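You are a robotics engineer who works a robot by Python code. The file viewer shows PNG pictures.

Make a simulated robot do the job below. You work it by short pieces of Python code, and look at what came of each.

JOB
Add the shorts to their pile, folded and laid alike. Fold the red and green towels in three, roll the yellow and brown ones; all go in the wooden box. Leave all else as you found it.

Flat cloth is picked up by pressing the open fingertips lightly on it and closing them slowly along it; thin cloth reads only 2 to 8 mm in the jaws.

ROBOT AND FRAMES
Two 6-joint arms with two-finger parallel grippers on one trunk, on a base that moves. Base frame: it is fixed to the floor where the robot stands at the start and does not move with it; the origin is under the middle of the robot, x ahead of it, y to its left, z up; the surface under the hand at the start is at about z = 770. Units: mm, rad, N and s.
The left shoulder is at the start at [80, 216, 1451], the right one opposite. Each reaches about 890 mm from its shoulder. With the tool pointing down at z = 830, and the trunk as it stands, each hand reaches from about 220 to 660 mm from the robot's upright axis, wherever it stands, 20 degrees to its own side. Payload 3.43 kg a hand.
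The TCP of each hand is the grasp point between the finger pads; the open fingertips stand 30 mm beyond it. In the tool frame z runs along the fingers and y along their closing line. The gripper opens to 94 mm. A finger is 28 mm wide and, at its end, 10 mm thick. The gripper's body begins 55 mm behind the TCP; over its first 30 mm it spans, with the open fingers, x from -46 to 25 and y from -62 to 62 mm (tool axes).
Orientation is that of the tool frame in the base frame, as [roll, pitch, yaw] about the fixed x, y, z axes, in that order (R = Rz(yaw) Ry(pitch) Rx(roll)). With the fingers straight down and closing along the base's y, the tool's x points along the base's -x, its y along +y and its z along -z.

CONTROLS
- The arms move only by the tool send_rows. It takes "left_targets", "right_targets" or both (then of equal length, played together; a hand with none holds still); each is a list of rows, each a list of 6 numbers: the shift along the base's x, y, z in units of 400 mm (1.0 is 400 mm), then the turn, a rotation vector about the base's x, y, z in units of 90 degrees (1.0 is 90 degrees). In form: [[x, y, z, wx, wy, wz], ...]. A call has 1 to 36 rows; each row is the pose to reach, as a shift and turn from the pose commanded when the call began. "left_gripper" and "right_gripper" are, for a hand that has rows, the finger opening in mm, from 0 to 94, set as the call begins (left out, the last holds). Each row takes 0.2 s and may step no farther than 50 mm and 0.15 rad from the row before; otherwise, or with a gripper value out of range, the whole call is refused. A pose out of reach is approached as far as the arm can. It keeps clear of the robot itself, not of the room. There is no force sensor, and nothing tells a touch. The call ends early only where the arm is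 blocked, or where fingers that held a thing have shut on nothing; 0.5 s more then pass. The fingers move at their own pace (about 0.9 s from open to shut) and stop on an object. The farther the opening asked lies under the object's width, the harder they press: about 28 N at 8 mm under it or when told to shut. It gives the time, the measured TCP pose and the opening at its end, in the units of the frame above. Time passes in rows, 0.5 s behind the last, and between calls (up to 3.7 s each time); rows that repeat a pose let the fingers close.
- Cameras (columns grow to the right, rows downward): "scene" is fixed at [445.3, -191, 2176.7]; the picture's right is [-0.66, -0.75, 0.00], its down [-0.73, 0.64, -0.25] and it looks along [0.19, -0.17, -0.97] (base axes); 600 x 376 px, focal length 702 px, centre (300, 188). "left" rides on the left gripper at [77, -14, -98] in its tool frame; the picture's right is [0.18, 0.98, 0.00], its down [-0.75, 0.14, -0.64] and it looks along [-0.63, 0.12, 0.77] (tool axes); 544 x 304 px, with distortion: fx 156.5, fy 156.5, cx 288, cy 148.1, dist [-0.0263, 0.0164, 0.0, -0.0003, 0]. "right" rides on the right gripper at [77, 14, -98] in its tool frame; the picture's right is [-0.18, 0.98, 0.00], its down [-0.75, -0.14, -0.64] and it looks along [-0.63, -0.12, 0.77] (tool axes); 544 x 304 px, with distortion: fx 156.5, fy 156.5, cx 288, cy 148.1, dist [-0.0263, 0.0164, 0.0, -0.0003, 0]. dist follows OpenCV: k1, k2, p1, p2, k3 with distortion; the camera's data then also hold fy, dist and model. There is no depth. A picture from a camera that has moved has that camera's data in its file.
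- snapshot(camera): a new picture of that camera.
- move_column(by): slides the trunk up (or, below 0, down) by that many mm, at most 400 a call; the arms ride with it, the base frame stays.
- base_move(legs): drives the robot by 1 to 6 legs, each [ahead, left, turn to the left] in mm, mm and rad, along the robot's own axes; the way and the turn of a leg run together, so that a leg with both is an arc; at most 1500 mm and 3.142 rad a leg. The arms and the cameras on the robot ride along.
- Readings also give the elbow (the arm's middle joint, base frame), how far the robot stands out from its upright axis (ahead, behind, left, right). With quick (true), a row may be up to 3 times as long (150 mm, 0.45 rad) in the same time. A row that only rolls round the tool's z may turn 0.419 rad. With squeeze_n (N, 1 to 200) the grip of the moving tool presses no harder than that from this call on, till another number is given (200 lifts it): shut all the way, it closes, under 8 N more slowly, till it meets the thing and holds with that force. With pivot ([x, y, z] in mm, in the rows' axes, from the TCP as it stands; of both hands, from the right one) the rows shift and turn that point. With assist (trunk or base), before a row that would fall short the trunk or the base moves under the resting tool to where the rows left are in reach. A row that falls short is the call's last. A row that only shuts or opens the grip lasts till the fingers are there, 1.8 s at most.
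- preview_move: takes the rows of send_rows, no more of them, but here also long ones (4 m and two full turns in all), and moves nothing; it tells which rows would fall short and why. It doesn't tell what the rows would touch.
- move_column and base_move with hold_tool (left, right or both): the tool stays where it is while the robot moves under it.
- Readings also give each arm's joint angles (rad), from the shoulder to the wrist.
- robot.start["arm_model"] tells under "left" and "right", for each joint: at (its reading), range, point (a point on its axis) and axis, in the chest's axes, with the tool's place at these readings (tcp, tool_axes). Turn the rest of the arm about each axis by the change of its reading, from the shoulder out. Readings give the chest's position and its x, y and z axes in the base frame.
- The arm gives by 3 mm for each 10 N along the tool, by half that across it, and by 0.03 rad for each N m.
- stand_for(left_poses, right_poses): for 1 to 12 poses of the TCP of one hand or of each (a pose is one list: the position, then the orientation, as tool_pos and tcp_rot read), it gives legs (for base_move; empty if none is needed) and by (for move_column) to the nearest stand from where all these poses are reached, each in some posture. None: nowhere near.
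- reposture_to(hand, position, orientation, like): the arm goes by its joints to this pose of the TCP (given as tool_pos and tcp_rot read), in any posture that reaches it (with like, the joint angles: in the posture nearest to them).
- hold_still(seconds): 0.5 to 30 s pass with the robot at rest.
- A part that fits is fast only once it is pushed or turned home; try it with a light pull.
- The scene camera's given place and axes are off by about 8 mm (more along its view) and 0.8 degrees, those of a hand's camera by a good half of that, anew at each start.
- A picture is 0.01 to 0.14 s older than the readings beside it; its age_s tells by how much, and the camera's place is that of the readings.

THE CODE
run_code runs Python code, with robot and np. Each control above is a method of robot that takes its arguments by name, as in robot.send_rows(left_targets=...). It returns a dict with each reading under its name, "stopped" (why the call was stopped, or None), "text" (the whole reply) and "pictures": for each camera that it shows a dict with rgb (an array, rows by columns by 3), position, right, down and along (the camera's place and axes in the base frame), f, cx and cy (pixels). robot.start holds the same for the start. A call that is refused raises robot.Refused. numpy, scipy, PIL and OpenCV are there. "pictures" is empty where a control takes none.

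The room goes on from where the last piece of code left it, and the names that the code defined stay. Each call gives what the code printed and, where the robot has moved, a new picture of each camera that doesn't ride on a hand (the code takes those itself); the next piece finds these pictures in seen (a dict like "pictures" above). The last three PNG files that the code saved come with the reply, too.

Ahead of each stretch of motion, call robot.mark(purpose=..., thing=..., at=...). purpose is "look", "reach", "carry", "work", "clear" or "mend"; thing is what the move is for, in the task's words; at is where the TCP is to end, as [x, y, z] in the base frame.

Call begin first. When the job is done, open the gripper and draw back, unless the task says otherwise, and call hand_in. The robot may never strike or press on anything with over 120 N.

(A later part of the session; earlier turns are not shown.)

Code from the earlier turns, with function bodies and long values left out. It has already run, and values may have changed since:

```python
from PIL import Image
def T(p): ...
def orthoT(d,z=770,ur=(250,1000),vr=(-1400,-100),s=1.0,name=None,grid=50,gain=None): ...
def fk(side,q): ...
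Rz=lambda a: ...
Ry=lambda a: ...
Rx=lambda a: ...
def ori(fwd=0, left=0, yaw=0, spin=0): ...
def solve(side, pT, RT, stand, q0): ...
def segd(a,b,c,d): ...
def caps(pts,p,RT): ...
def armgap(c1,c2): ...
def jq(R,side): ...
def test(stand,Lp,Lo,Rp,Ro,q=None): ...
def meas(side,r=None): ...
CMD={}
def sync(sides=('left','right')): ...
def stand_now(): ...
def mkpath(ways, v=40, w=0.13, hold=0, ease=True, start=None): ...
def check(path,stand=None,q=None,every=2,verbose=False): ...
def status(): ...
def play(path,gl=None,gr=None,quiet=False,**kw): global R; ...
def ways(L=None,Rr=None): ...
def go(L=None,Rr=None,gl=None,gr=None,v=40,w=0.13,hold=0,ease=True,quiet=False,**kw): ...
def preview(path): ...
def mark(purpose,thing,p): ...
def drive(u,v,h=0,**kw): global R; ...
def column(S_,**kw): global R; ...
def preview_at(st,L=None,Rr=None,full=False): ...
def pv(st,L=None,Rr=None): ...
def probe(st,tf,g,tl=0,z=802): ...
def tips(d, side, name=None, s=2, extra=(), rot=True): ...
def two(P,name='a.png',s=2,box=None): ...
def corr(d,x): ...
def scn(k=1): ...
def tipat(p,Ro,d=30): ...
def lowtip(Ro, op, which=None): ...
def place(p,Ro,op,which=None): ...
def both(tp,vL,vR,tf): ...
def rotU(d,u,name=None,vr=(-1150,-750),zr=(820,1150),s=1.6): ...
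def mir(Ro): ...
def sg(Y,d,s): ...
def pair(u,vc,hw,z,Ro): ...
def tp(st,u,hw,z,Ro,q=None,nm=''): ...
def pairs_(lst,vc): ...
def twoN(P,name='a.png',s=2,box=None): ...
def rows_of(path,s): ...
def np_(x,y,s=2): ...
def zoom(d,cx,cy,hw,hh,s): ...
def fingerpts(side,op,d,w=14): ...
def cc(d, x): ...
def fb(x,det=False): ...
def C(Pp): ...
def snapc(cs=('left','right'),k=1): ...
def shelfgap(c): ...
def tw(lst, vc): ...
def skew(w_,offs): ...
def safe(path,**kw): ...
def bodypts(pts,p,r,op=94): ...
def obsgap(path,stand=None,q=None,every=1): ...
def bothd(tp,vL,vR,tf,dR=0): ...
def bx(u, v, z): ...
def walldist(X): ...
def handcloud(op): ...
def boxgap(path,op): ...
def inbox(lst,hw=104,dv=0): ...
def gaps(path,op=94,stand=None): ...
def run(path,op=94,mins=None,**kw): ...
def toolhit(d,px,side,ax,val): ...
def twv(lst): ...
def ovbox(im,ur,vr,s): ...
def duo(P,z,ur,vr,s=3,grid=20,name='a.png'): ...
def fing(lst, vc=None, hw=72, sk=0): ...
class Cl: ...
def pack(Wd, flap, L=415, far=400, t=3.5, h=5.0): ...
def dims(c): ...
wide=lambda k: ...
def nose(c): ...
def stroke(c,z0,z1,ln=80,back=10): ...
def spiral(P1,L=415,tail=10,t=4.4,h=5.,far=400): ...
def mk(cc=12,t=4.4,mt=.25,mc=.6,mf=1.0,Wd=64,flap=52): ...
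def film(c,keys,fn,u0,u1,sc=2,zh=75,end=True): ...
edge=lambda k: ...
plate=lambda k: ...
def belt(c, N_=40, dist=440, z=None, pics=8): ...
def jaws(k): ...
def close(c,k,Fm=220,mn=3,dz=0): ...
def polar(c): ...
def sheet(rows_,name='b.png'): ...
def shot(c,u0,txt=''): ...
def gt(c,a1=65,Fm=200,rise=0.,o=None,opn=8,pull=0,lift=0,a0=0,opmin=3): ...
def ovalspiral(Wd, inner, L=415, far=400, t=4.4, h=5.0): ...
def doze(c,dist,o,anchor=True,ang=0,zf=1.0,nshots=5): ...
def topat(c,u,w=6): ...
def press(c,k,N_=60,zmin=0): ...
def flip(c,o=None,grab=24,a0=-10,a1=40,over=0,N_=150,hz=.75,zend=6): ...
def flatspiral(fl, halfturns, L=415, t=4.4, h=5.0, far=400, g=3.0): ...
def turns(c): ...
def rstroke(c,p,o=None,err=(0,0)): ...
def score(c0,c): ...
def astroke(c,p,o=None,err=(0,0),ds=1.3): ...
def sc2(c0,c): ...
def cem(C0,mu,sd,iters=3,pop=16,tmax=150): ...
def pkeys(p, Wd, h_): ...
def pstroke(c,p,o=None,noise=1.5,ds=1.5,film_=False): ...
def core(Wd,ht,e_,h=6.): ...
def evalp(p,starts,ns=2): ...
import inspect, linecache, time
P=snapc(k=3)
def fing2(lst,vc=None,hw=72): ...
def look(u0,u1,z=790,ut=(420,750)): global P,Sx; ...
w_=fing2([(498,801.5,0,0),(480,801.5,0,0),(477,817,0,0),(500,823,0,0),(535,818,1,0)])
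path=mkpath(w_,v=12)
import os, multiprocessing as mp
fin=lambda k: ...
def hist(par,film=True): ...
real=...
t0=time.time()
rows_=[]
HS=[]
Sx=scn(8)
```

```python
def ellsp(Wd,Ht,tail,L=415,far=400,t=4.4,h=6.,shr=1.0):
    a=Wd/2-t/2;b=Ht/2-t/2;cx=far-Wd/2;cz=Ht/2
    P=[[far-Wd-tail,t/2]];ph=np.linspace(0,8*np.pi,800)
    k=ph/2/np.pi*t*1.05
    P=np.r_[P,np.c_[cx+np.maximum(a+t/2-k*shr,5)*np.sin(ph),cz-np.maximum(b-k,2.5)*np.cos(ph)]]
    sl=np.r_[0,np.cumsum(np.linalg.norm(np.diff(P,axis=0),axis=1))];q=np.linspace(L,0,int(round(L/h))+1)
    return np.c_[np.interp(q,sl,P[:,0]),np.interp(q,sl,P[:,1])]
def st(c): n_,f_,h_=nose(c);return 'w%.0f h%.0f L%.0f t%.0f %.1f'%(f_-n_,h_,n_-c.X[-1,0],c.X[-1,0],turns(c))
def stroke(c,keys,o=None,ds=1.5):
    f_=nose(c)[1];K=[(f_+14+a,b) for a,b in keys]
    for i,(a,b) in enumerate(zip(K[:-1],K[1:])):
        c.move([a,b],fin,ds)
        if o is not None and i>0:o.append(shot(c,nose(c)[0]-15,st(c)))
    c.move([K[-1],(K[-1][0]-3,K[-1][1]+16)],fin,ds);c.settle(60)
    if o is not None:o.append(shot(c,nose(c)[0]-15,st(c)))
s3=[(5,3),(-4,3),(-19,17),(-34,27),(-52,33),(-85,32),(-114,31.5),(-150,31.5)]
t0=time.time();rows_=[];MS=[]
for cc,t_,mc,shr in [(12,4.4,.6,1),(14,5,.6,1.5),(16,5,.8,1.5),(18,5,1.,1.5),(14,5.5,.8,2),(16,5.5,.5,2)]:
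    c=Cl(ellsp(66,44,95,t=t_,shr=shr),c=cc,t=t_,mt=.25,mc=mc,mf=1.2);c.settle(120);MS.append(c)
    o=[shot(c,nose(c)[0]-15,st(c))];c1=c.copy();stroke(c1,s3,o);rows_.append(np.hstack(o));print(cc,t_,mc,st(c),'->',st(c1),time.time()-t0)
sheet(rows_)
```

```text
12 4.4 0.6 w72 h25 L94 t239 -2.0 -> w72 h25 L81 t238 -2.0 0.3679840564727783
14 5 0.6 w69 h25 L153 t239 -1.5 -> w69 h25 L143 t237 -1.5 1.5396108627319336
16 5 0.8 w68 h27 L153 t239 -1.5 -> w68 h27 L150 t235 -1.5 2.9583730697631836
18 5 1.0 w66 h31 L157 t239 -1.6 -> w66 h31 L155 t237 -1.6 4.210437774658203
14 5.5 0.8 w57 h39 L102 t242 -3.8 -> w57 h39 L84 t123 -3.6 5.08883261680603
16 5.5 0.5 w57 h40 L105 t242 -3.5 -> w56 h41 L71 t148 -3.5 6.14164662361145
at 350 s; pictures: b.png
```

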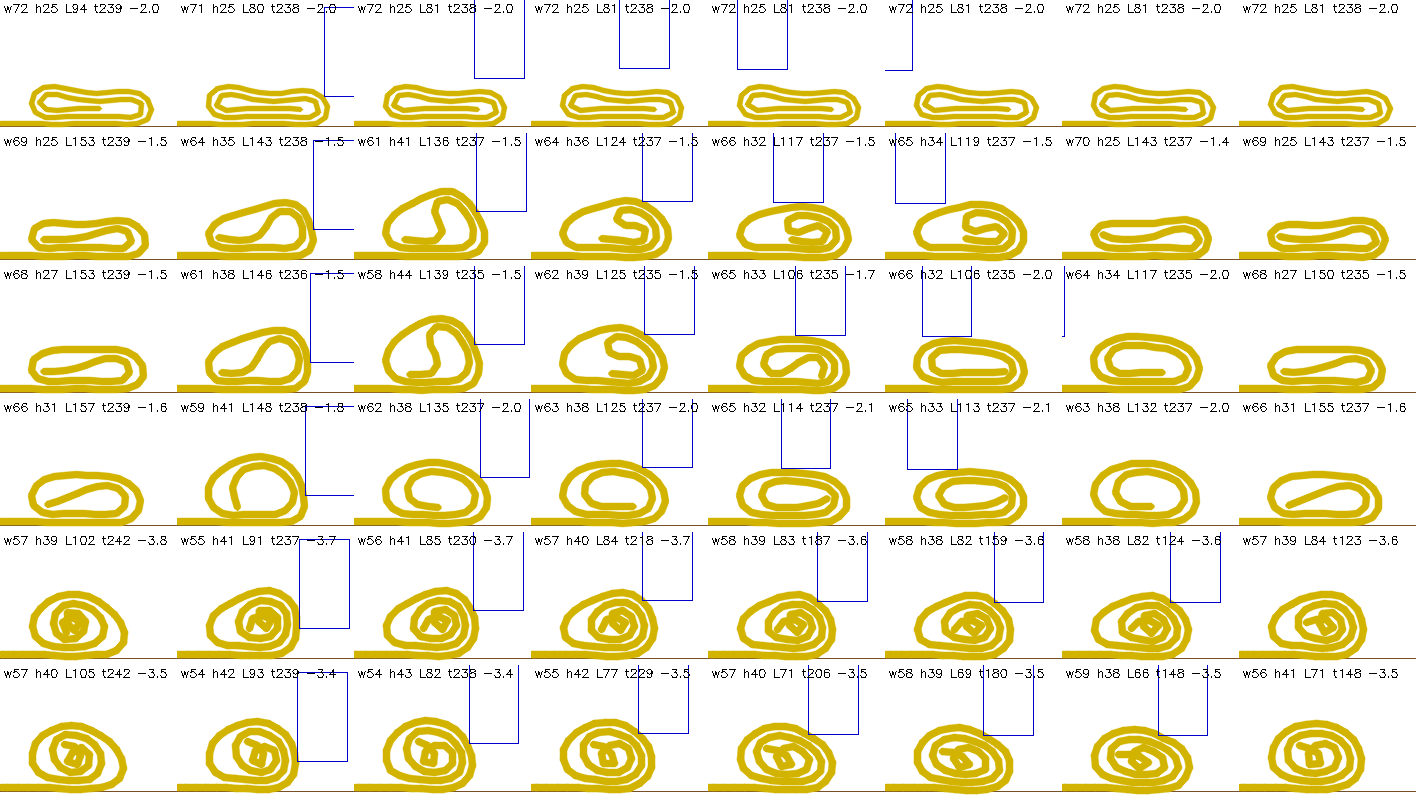

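```python
w_=fing2([(566,814,2,-5),(579,795,3,-6),(578,773,3,-6),(568,773,3,-6),(552,786,2,-5),(536,797,1,-4),(518,803.5,0,-3),(495,805.5,0,-2),(478,805.5,0,-2)])
path=mkpath(w_,v=11); check(path)
mark('work','yellow towel',w_['left'][-1][0])
run(path,54)
look(400,570,z=800,ut=(300,630))
```

```text
rows 19 {'e': 0.0, 'm': 0.07, 'gap': -1.99, 'shelf': 111.16, 'dq': 0.04, 'low': 872.45} end q [-0.38  0.09  1.84  0.   -1.93  0.39] [-0.39  0.1   1.83  0.   -1.93  0.39]
{'box': (322, 'r', 5), 'shelf': (113, 'r', 3), 'table': (87, 'r', 7), 'pile': (343, 'r', 8), 'wall': (345, 'r', 6), 'rail': (284, 'r', 4)}
left at [ 476.2 -327.3  835.8] off [-0.8 -0.3  0.3] rot off 0.005 open 54.2 q [-0.39  0.09  1.85 -0.   -1.94  0.39]
right at [ 478.5 -470.5  836.6] off [-0.5  0.5  1.1] rot off 0.005 open 53.6 q [-0.39  0.1   1.84  0.   -1.93  0.39]
t 353.6 stand [  45.  -399.9   -0.1 1319.7] stopped None
Traceback (most recent call last):
  File "code169", line 5, in <module>
    look(400,570,z=800,ut=(300,630))
    ~~~~^^^^^^^^^^^^^^^^^^^^^^^^^^^^
  File "code158", line 6, in look
    P=snapc(k=3); duo(P,z,(u0,u1),(-560,-240),s=3.5)
  File "code54", line 2, in snapc
    def snapc(cs=('left','right'),k=1): return C({c:avg(c,k) for c in cs})
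                                               ~^^^^^^^^^^^^^^^^^^^^^^^^^^
  File "code53", line 40, in C
    def C(Pp): return {k:(cc(v,CX[k]) if k in CX else corr(v,SC)) for k,v in Pp.items()}
                          ~~^^^^^^^^^
TypeError: 'int' object is not callable
at 354 s; pictures: scene
```

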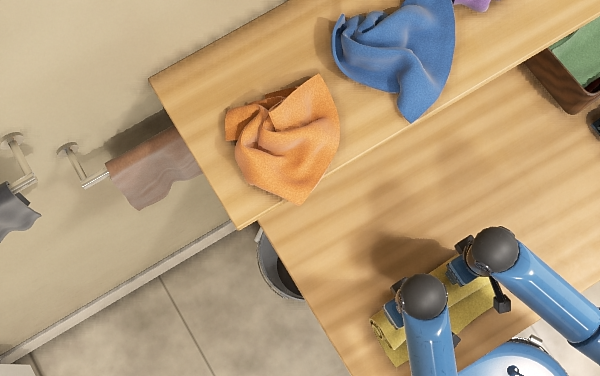

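```python
import ast,re
keys=sorted([k for k in linecache.cache if re.fullmatch(r'code\d+',k)],key=lambda k:int(k[4:]))
defs={}
for k in keys:
    s=''.join(linecache.cache[k][2])
    try: tr=ast.parse(s)
    except: continue
    for nd in tr.body:
        if isinstance(nd,ast.FunctionDef): defs.setdefault(nd.name,[]).append((k,ast.get_source_segment(s,nd)))
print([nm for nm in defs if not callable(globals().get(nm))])
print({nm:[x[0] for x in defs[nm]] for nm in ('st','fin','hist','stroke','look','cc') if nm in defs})
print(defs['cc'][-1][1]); exec(defs['cc'][-1][1],globals())
look(400,570,z=800,ut=(300,630))
```

```text
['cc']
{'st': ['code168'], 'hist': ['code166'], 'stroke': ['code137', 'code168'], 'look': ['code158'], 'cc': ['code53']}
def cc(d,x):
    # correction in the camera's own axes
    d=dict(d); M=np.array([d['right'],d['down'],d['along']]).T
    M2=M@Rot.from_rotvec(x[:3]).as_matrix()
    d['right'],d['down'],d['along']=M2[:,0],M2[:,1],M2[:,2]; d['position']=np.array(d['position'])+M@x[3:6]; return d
at 354 s; pictures: a.png, c.png
```

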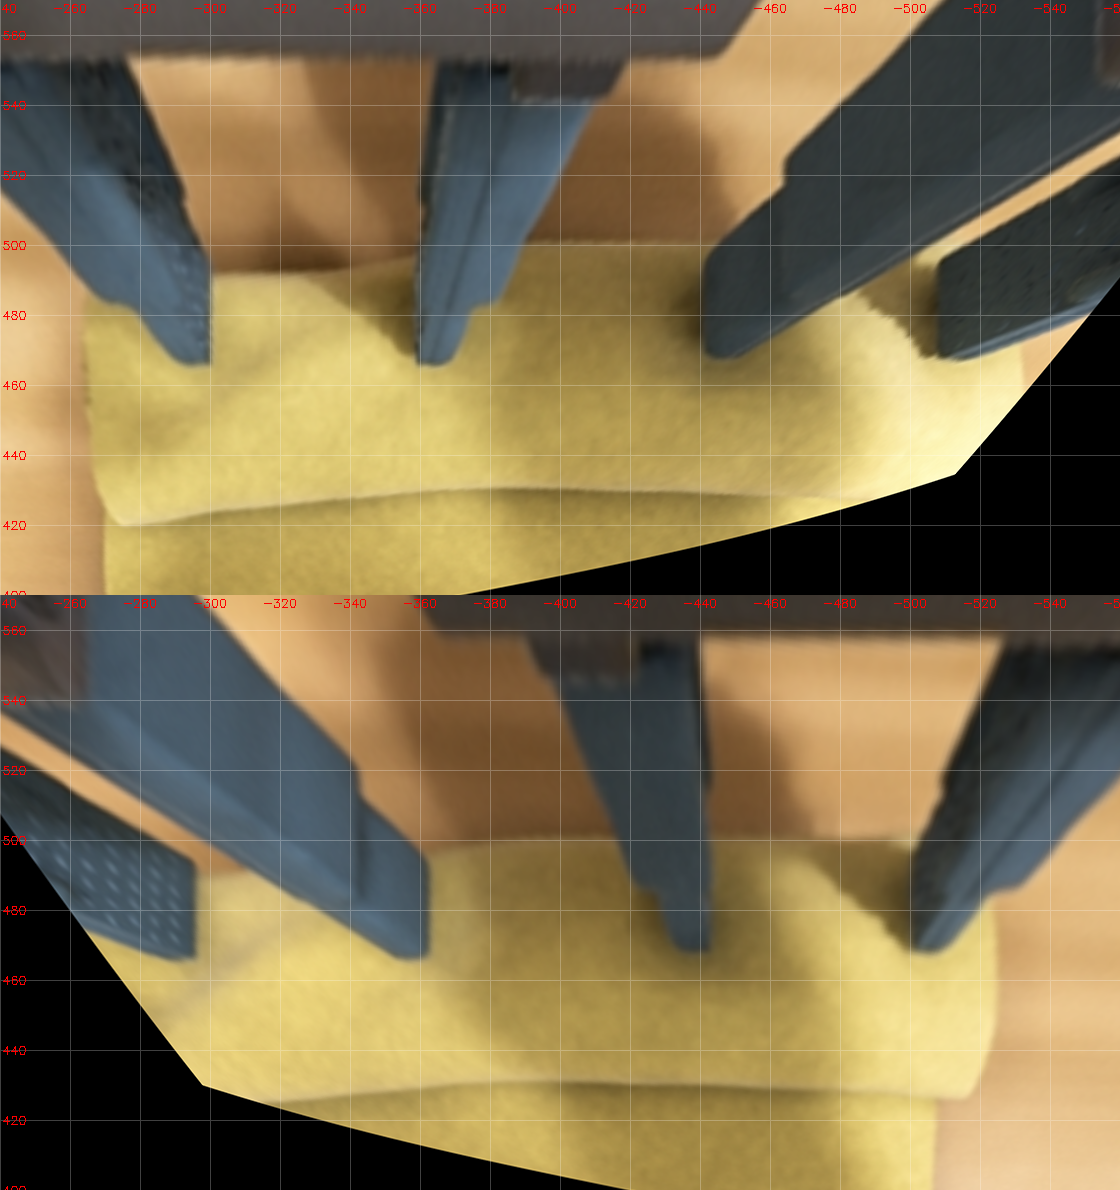

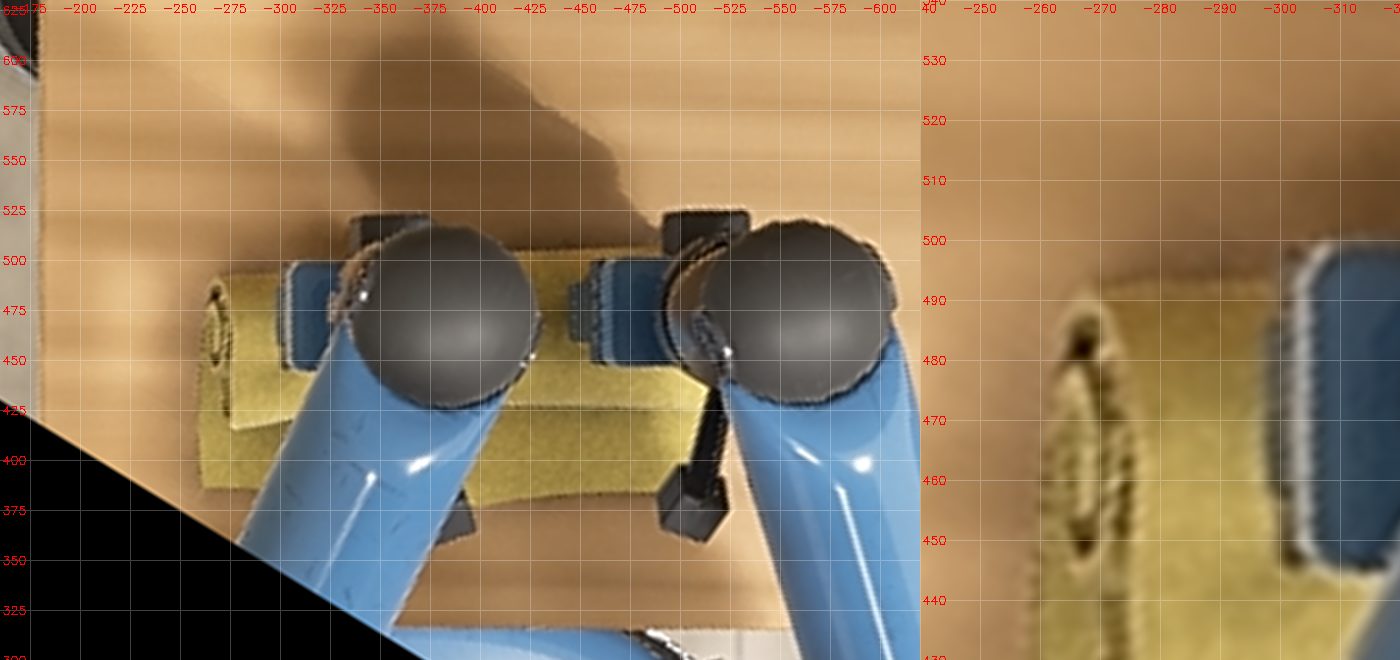

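```python
w_=fing2([(467,807,0,-2),(456,808,0,-2)])
path=mkpath(w_,v=8); check(path)
mark('work','yellow towel',w_['left'][-1][0])
run(path,54)
look(370,540,z=800,ut=(300,630))
```

```text
rows 5 {'e': 0.0, 'm': 0.05, 'gap': -1.97, 'shelf': 186.0, 'dq': 0.02, 'low': 904.18} end q [-0.41  0.04  1.91  0.   -1.95  0.41] [-0.41  0.05  1.9   0.   -1.95  0.41]
{'box': (338, 'r', 0), 'shelf': (190, 'r', 0), 'table': (121, 'l', 0), 'pile': (347, 'r', 4), 'wall': (446, 'r', 0), 'rail': (375, 'r', 0)}
left at [ 454.3 -327.5  838.6] off [-0.7 -0.5  0.6] rot off 0.005 open 54.2 q [-0.41  0.04  1.92 -0.   -1.96  0.42]
right at [ 456.  -471.1  838.5] off [-1.  -0.1  0.5] rot off 0.005 open 53.4 q [-0.41  0.04  1.91  0.   -1.95  0.42]
t 355.1 stand [  45.1 -399.8   -0.1 1319.7] stopped None
at 356 s; pictures: scene, a.png, c.png
```

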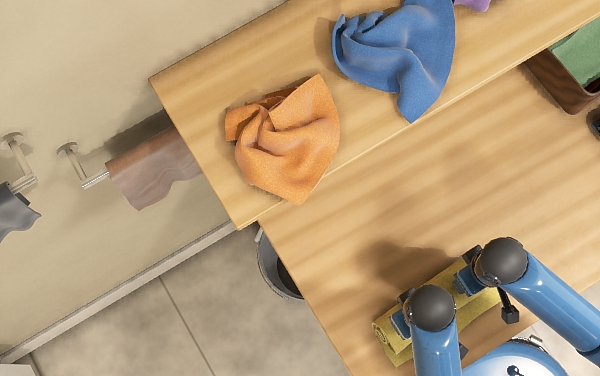

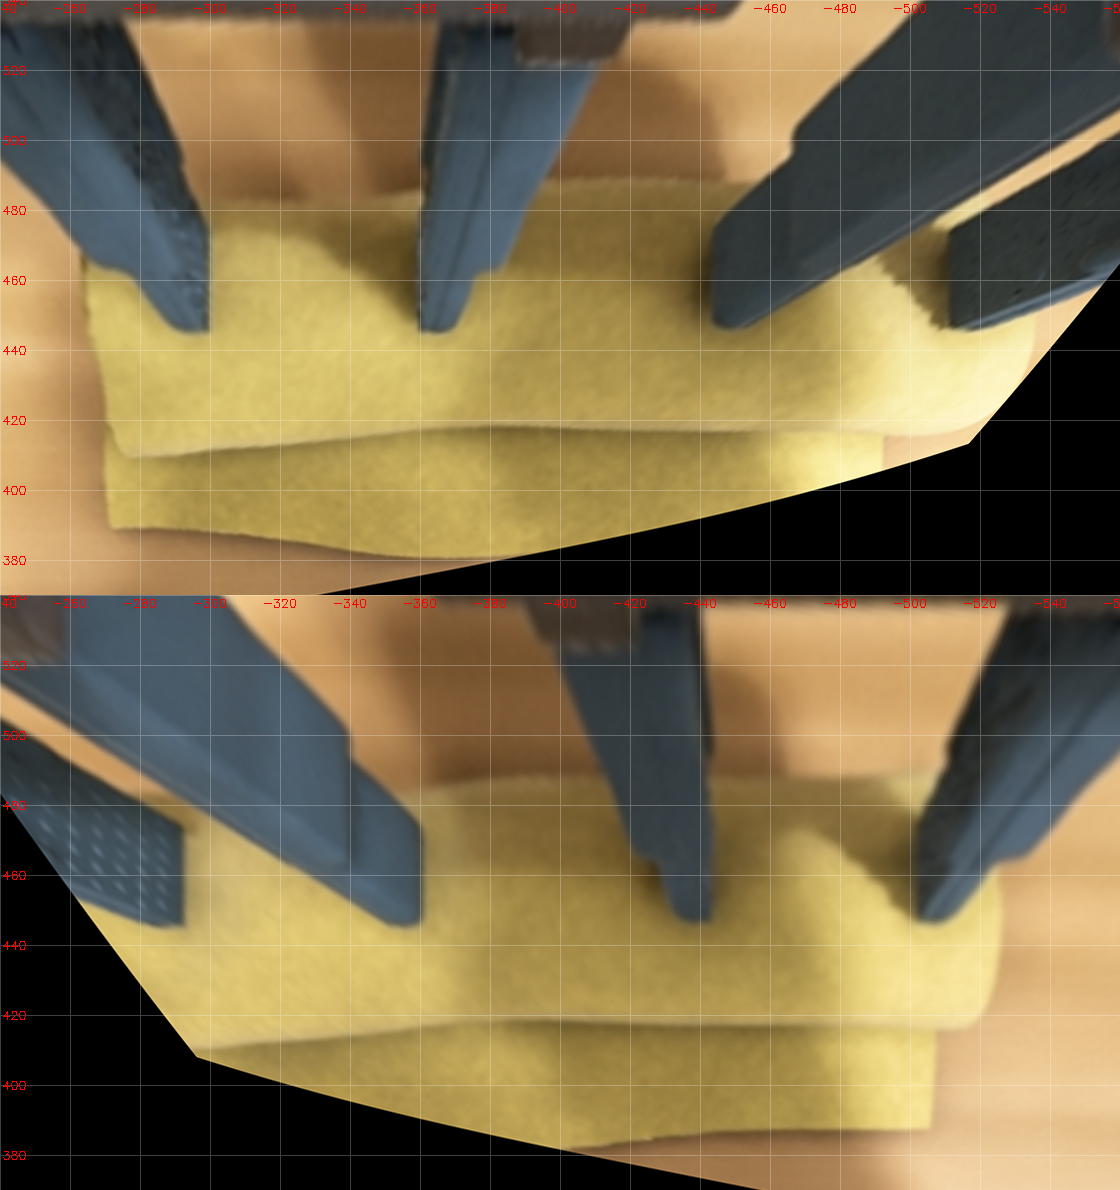

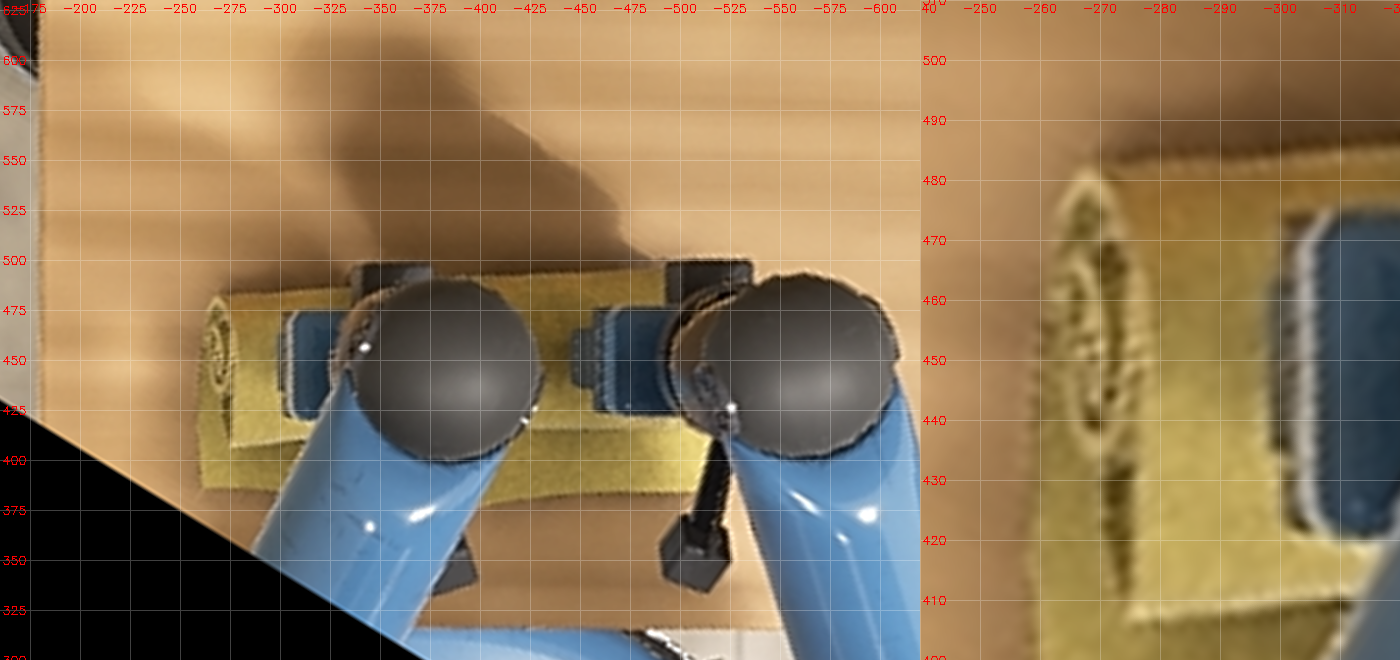

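```python
w_=fing2([(444,808.3,0,-2),(432,808.3,0,-2)])
path=mkpath(w_,v=8); check(path)
mark('work','yellow towel',w_['left'][-1][0])
run(path,54)
look(350,520,z=800,ut=(300,630))
```

```text
rows 5 {'e': 0.0, 'm': 0.05, 'gap': -1.97, 'shelf': 205.26, 'dq': 0.02, 'low': 901.81} end q [-0.44 -0.02  1.98  0.   -1.96  0.44] [-0.44 -0.01  1.97  0.   -1.96  0.44]
{'box': (345, 'r', 0), 'shelf': (209, 'r', 0), 'table': (123, 'l', 0), 'pile': (347, 'r', 4), 'wall': (469, 'r', 0), 'rail': (397, 'r', 0)}
left at [ 430.1 -327.2  838.5] off [-0.9 -0.2  0.2] rot off 0.004 open 54.2 q [-0.44 -0.02  1.98 -0.   -1.96  0.44]
right at [ 432.1 -470.9  838.6] off [-0.9  0.1  0.3] rot off 0.005 open 53.4 q [-0.44 -0.02  1.98  0.   -1.96  0.44]
t 356.9 stand [  45.  -399.9   -0.1 1319.7] stopped None
at 361 s; pictures: scene, a.png, c.png
```

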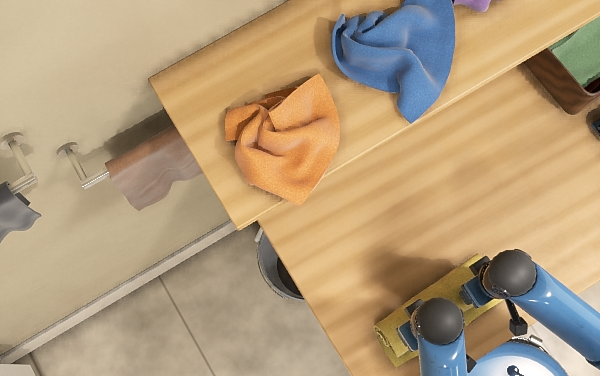

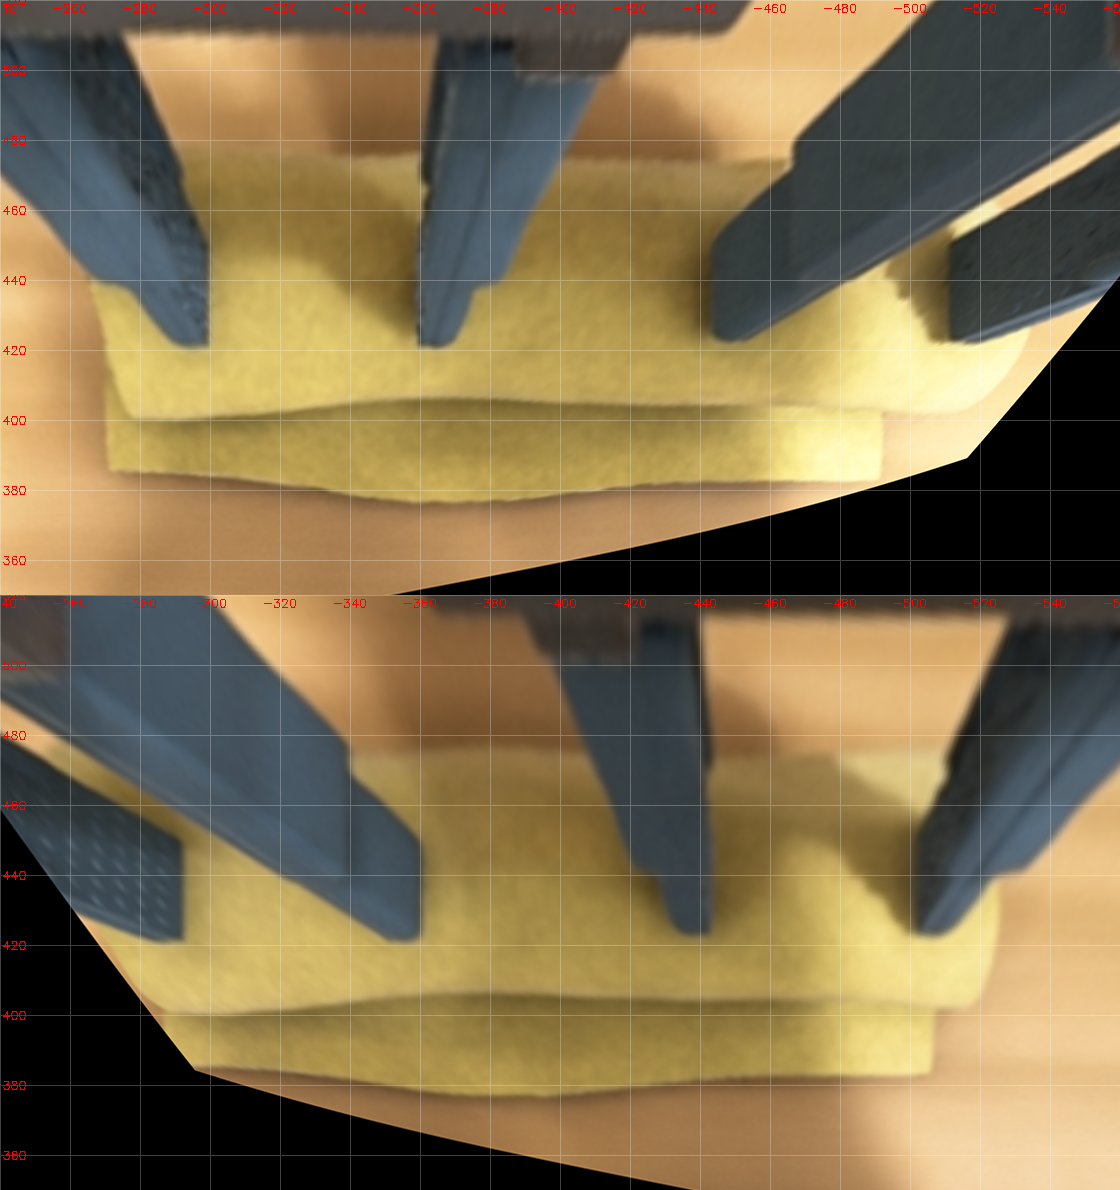

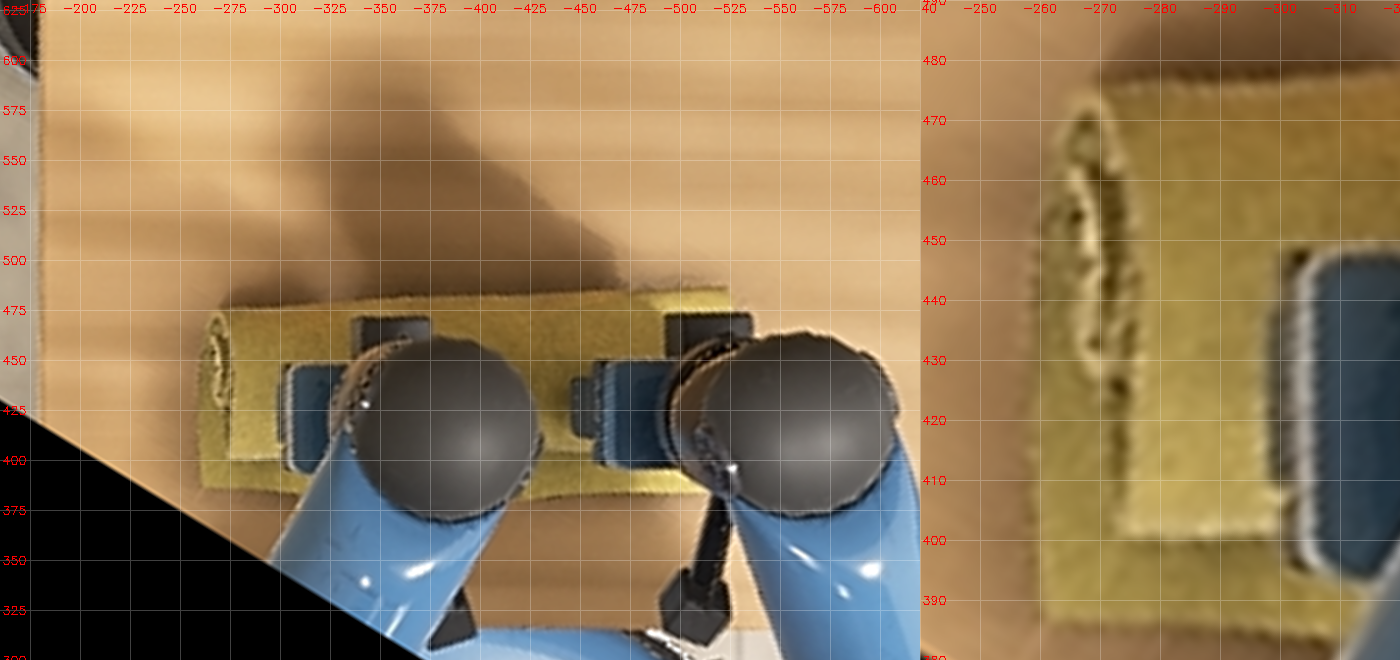

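```python
w_=fing2([(417,807.3,0,-2),(402,805.5,0,-2)])
path=mkpath(w_,v=8); check(path)
mark('work','yellow towel',w_['left'][-1][0])
run(path,54)
look(340,510,z=800,ut=(300,630))
```

```text
rows 6 {'e': 0.0, 'm': 0.05, 'gap': -1.97, 'shelf': 227.31, 'dq': 0.02, 'low': 900.59} end q [-0.48 -0.09  2.05  0.   -1.96  0.48] [-0.48 -0.09  2.04  0.   -1.96  0.48]
{'box': (354, 'r', 0), 'shelf': (231, 'r', 0), 'table': (120, 'l', 5), 'pile': (346, 'r', 5), 'wall': (493, 'r', 0), 'rail': (421, 'r', 0)}
left at [ 400.1 -327.3  836.1] off [-0.9 -0.3  0.6] rot off 0.004 open 54.2 q [-0.48 -0.1   2.06 -0.   -1.96  0.48]
right at [ 402.6 -471.2  836. ] off [-0.4 -0.2  0.5] rot off 0.005 open 53.4 q [-0.48 -0.09  2.05  0.   -1.96  0.48]
t 363.4 stand [  45.2 -399.8   -0.1 1319.7] stopped None
at 363 s; pictures: scene, a.png, c.png
```

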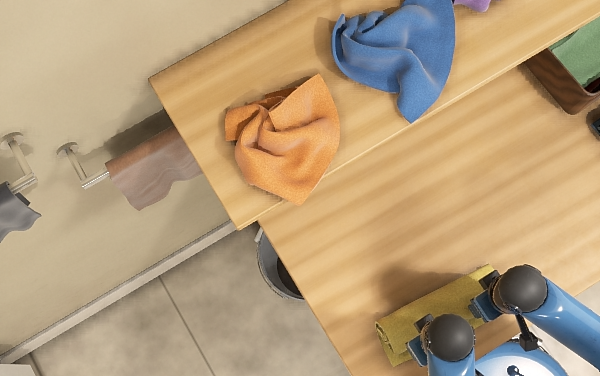

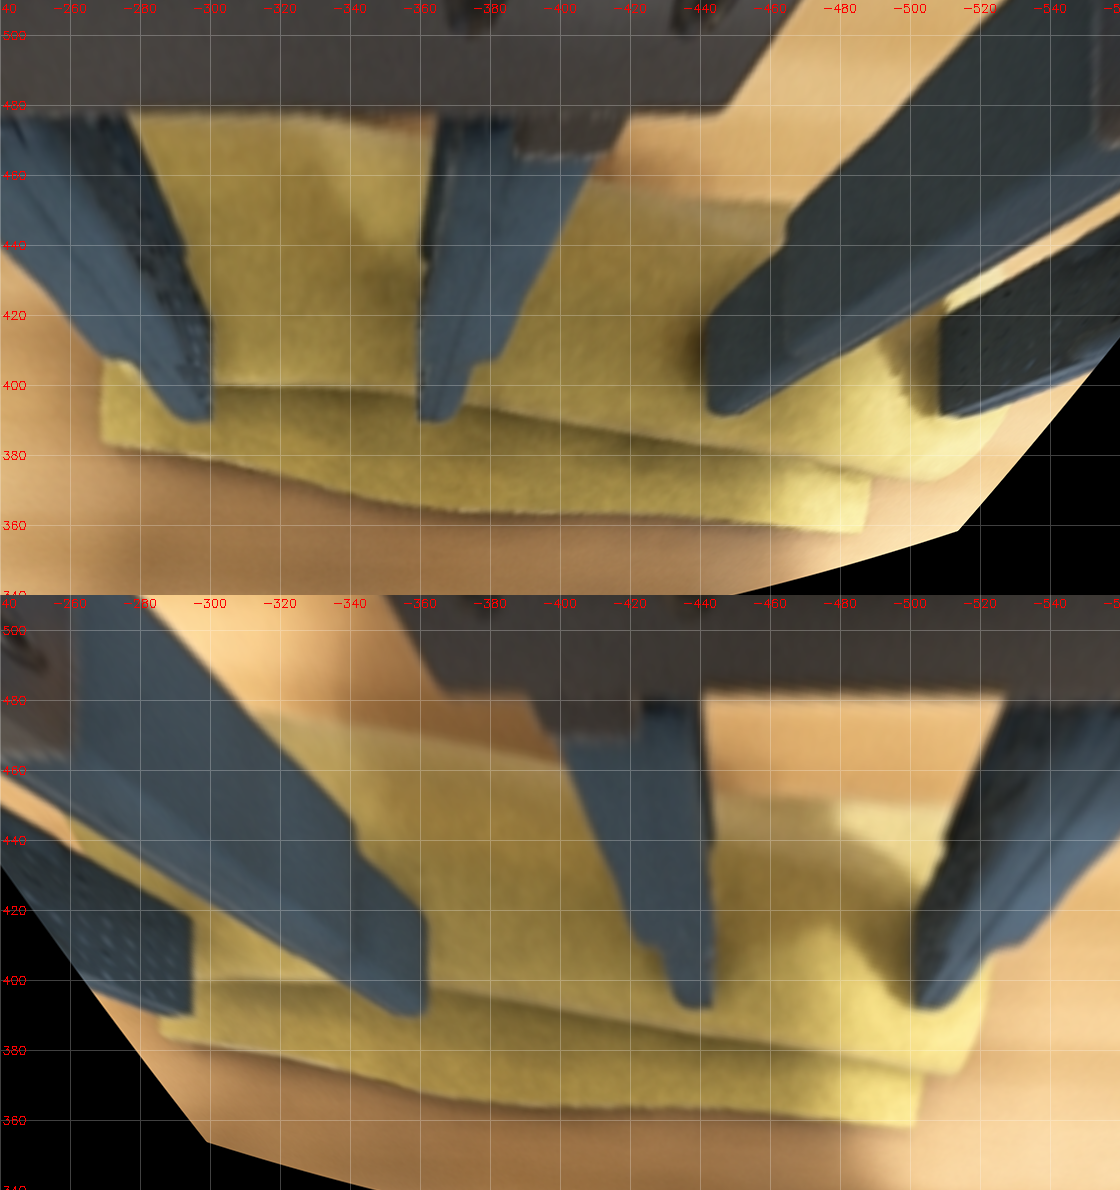

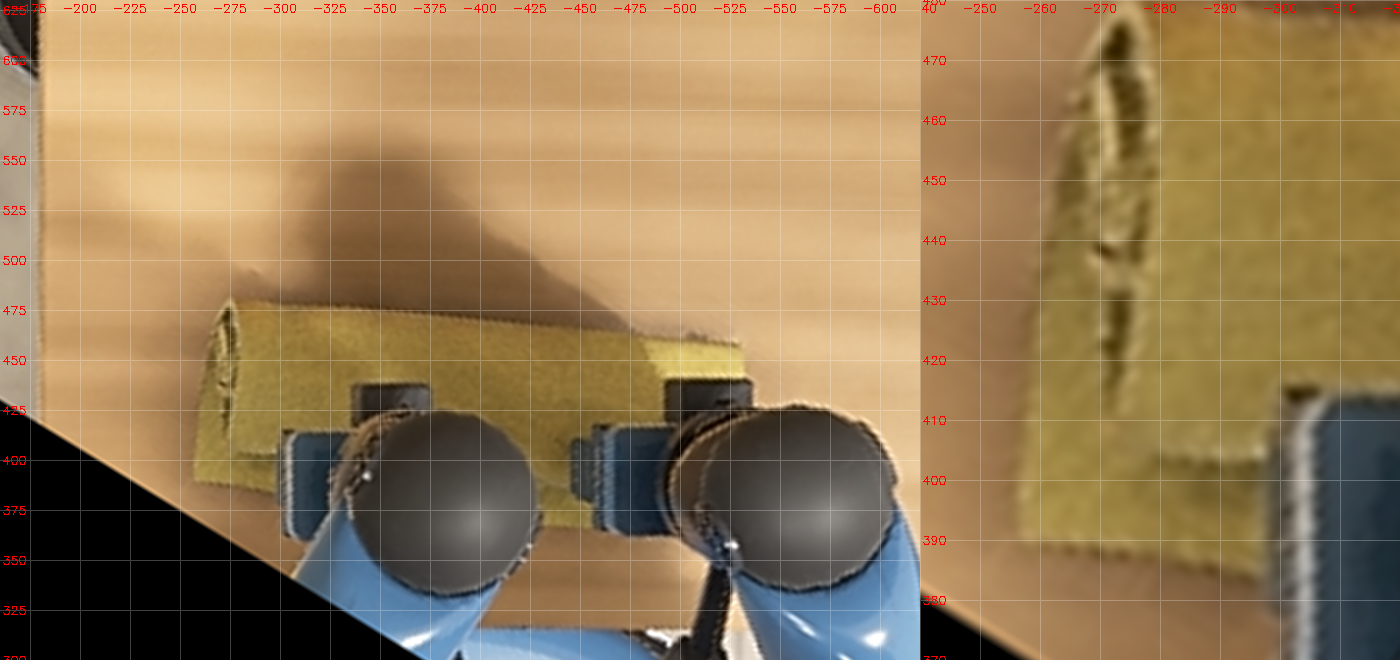

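```python
wl=fing([(404,822,0),(440,828,0),(485,820,2),(499,798,3),(498,774,3)])
path=mkpath({'left':wl['left']},v=18); 
mark('work','yellow towel',wl['left'][-1][0])
path['right']=[CMD['right']]*len(path['left']); check(path)
run(path,54)
look(340,510,z=795,ut=(300,630))
```

```text
rows 10 {'e': 2.73, 'm': 0.0, 'gap': -1.14, 'shelf': 176.57, 'dq': 0.05, 'low': 872.79} end q [-0.38  0.1   1.74 -0.02 -1.78  0.37] [-0.48 -0.09  2.04  0.   -1.96  0.48]
{'box': (366, 'r', 9), 'shelf': (181, 'l', 6), 'table': (88, 'l', 9), 'pile': (346, 'r', 0), 'wall': (428, 'l', 8), 'rail': (366, 'l', 6)}
left at [ 496.1 -326.4  804.2] off [-0.4  0.6  0.2] rot off 0.004 open 54.2 q [-0.37  0.09  1.74 -0.02 -1.78  0.37]
right at [ 402.  -470.7  835.9] off [-1.   0.3  0.4] rot off 0.005 open 53.4 q [-0.48 -0.09  2.05  0.   -1.96  0.48]
t 365.7 stand [  45.2 -399.7   -0.1 1319.7] stopped None
at 366 s; pictures: scene, a.png, c.png
```

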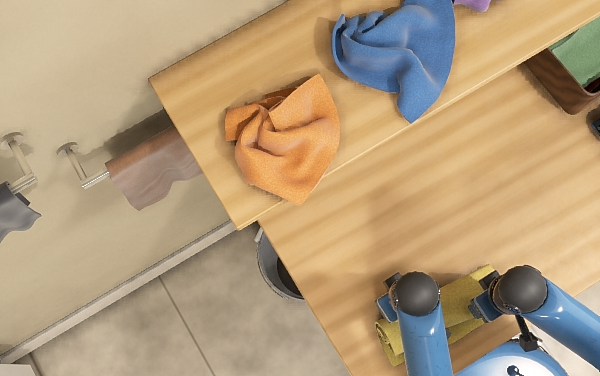

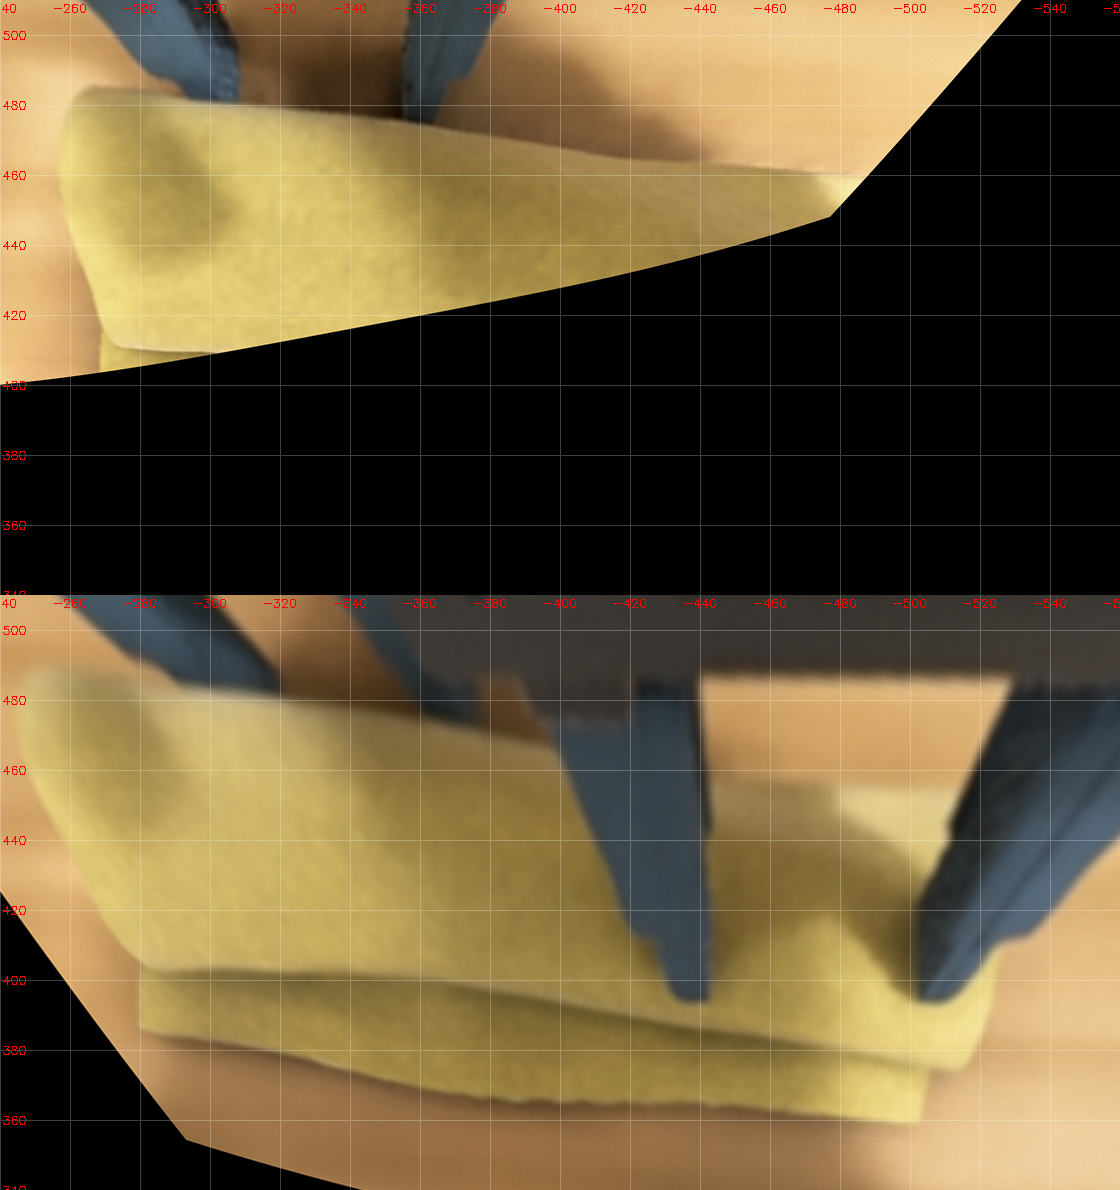

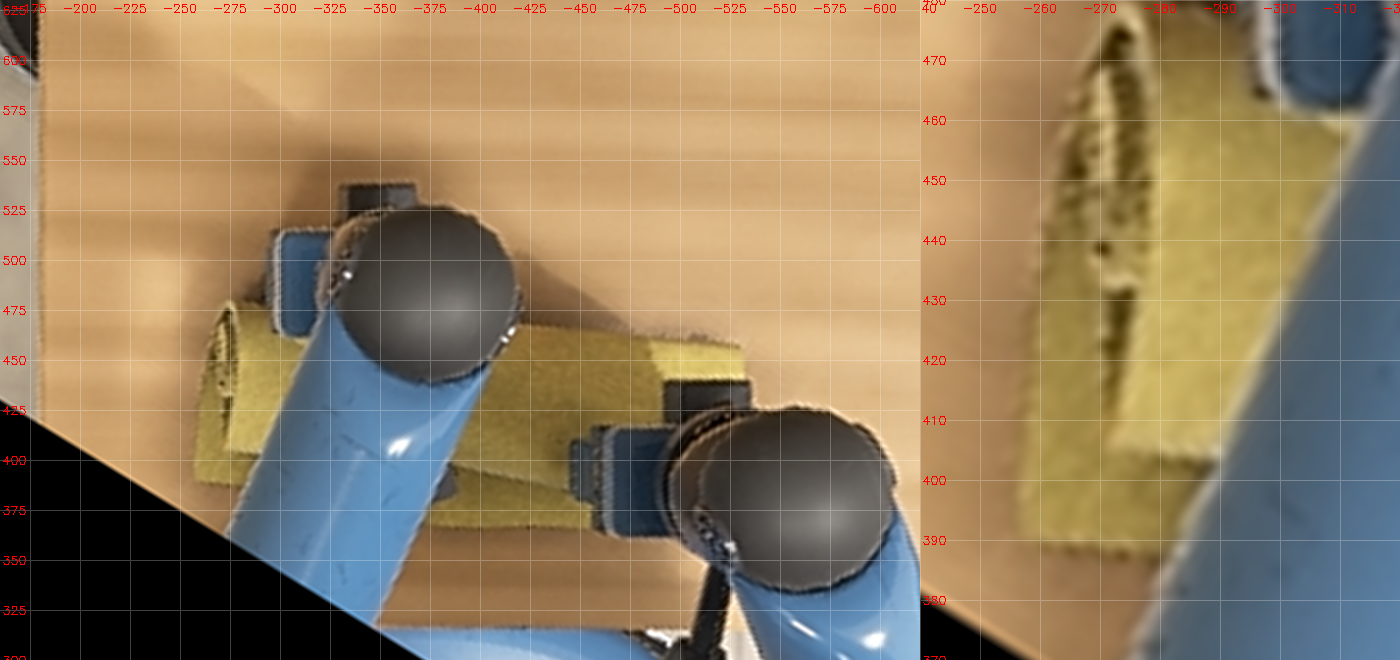

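```python
wr=fing([(404,824,0),(440,830,0),(480,824,2),(494,806,3)])
wl=fing([(492,774,3),(490,774,3),(490,774,3),(490,774,3)])
path=mkpath({'left':wl['left'],'right':wr['right']},v=18); check(path)
mark('work','yellow towel',wr['right'][-1][0])
run(path,54)
look(340,510,z=795,ut=(300,630))
```

```text
rows 8 {'e': 3.77, 'm': 0.0, 'gap': 4.72, 'shelf': 179.81, 'dq': 0.05, 'low': 872.79} end q [-0.38  0.08  1.76 -0.02 -1.79  0.38] [-0.39  0.11  1.83 -0.02 -1.88  0.38]
{'box': (334, 'r', 7), 'shelf': (184, 'r', 6), 'table': (88, 'l', 7), 'pile': (346, 'r', 7), 'wall': (432, 'l', 0), 'rail': (369, 'r', 7)}
right hand would fall short: row 3 (row 3: joint 5 at its end (1 is at the shoulder); short by 21.0 mm and 0.0 rad; another posture of the arm reaches the last pose; with assist the robot looks for a place from which the rows are in reach)
Traceback (most recent call last):
  File "code175", line 5, in <module>
    run(path,54)
    ~~~^^^^^^^^^
  File "code84", line 21, in run
    return safe(path,**kw)
  File "code65", line 5, in safe
    if 'every row is in reach' not in r: print(r); raise RuntimeError('preview')
                                                   ^^^^^^^^^^^^^^^^^^^^^^^^^^^^^
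RuntimeError: preview
at 366 s; pictures: scene
```

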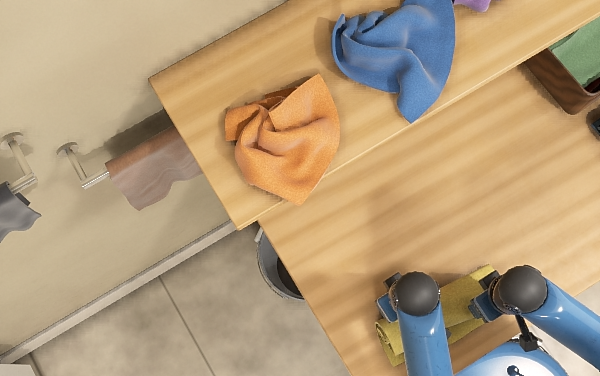

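```python
wr=fing([(404,824,4),(440,829,5),(480,823,4),(494,806,3)])
wl=fing([(492,774,3),(490,774,3),(490,774,3),(490,774,3)])
path=mkpath({'left':wl['left'],'right':wr['right']},v=18); check(path)
mark('work','yellow towel',wr['right'][-1][0])
run(path,54)
look(340,510,z=795,ut=(300,630))
```

```text
rows 9 {'e': 0.0, 'm': 0.05, 'gap': 4.72, 'shelf': 180.81, 'dq': 0.05, 'low': 872.79} end q [-0.38  0.08  1.76 -0.02 -1.79  0.38] [-0.39  0.11  1.83 -0.02 -1.88  0.38]
{'box': (334, 'r', 8), 'shelf': (185, 'r', 8), 'table': (88, 'l', 8), 'pile': (346, 'r', 8), 'wall': (432, 'l', 0), 'rail': (369, 'r', 8)}
left at [ 487.5 -326.8  804.3] off [-0.9  0.2  0.3] rot off 0.004 open 54.2 q [-0.38  0.07  1.77 -0.02 -1.79  0.38]
right at [ 491.4 -471.2  836.6] off [-1.  -0.2  0.6] rot off 0.005 open 53.6 q [-0.39  0.1   1.83 -0.02 -1.88  0.38]
t 368.1 stand [  45.1 -399.8   -0.1 1319.7] stopped None
at 368 s; pictures: scene, a.png, c.png
```

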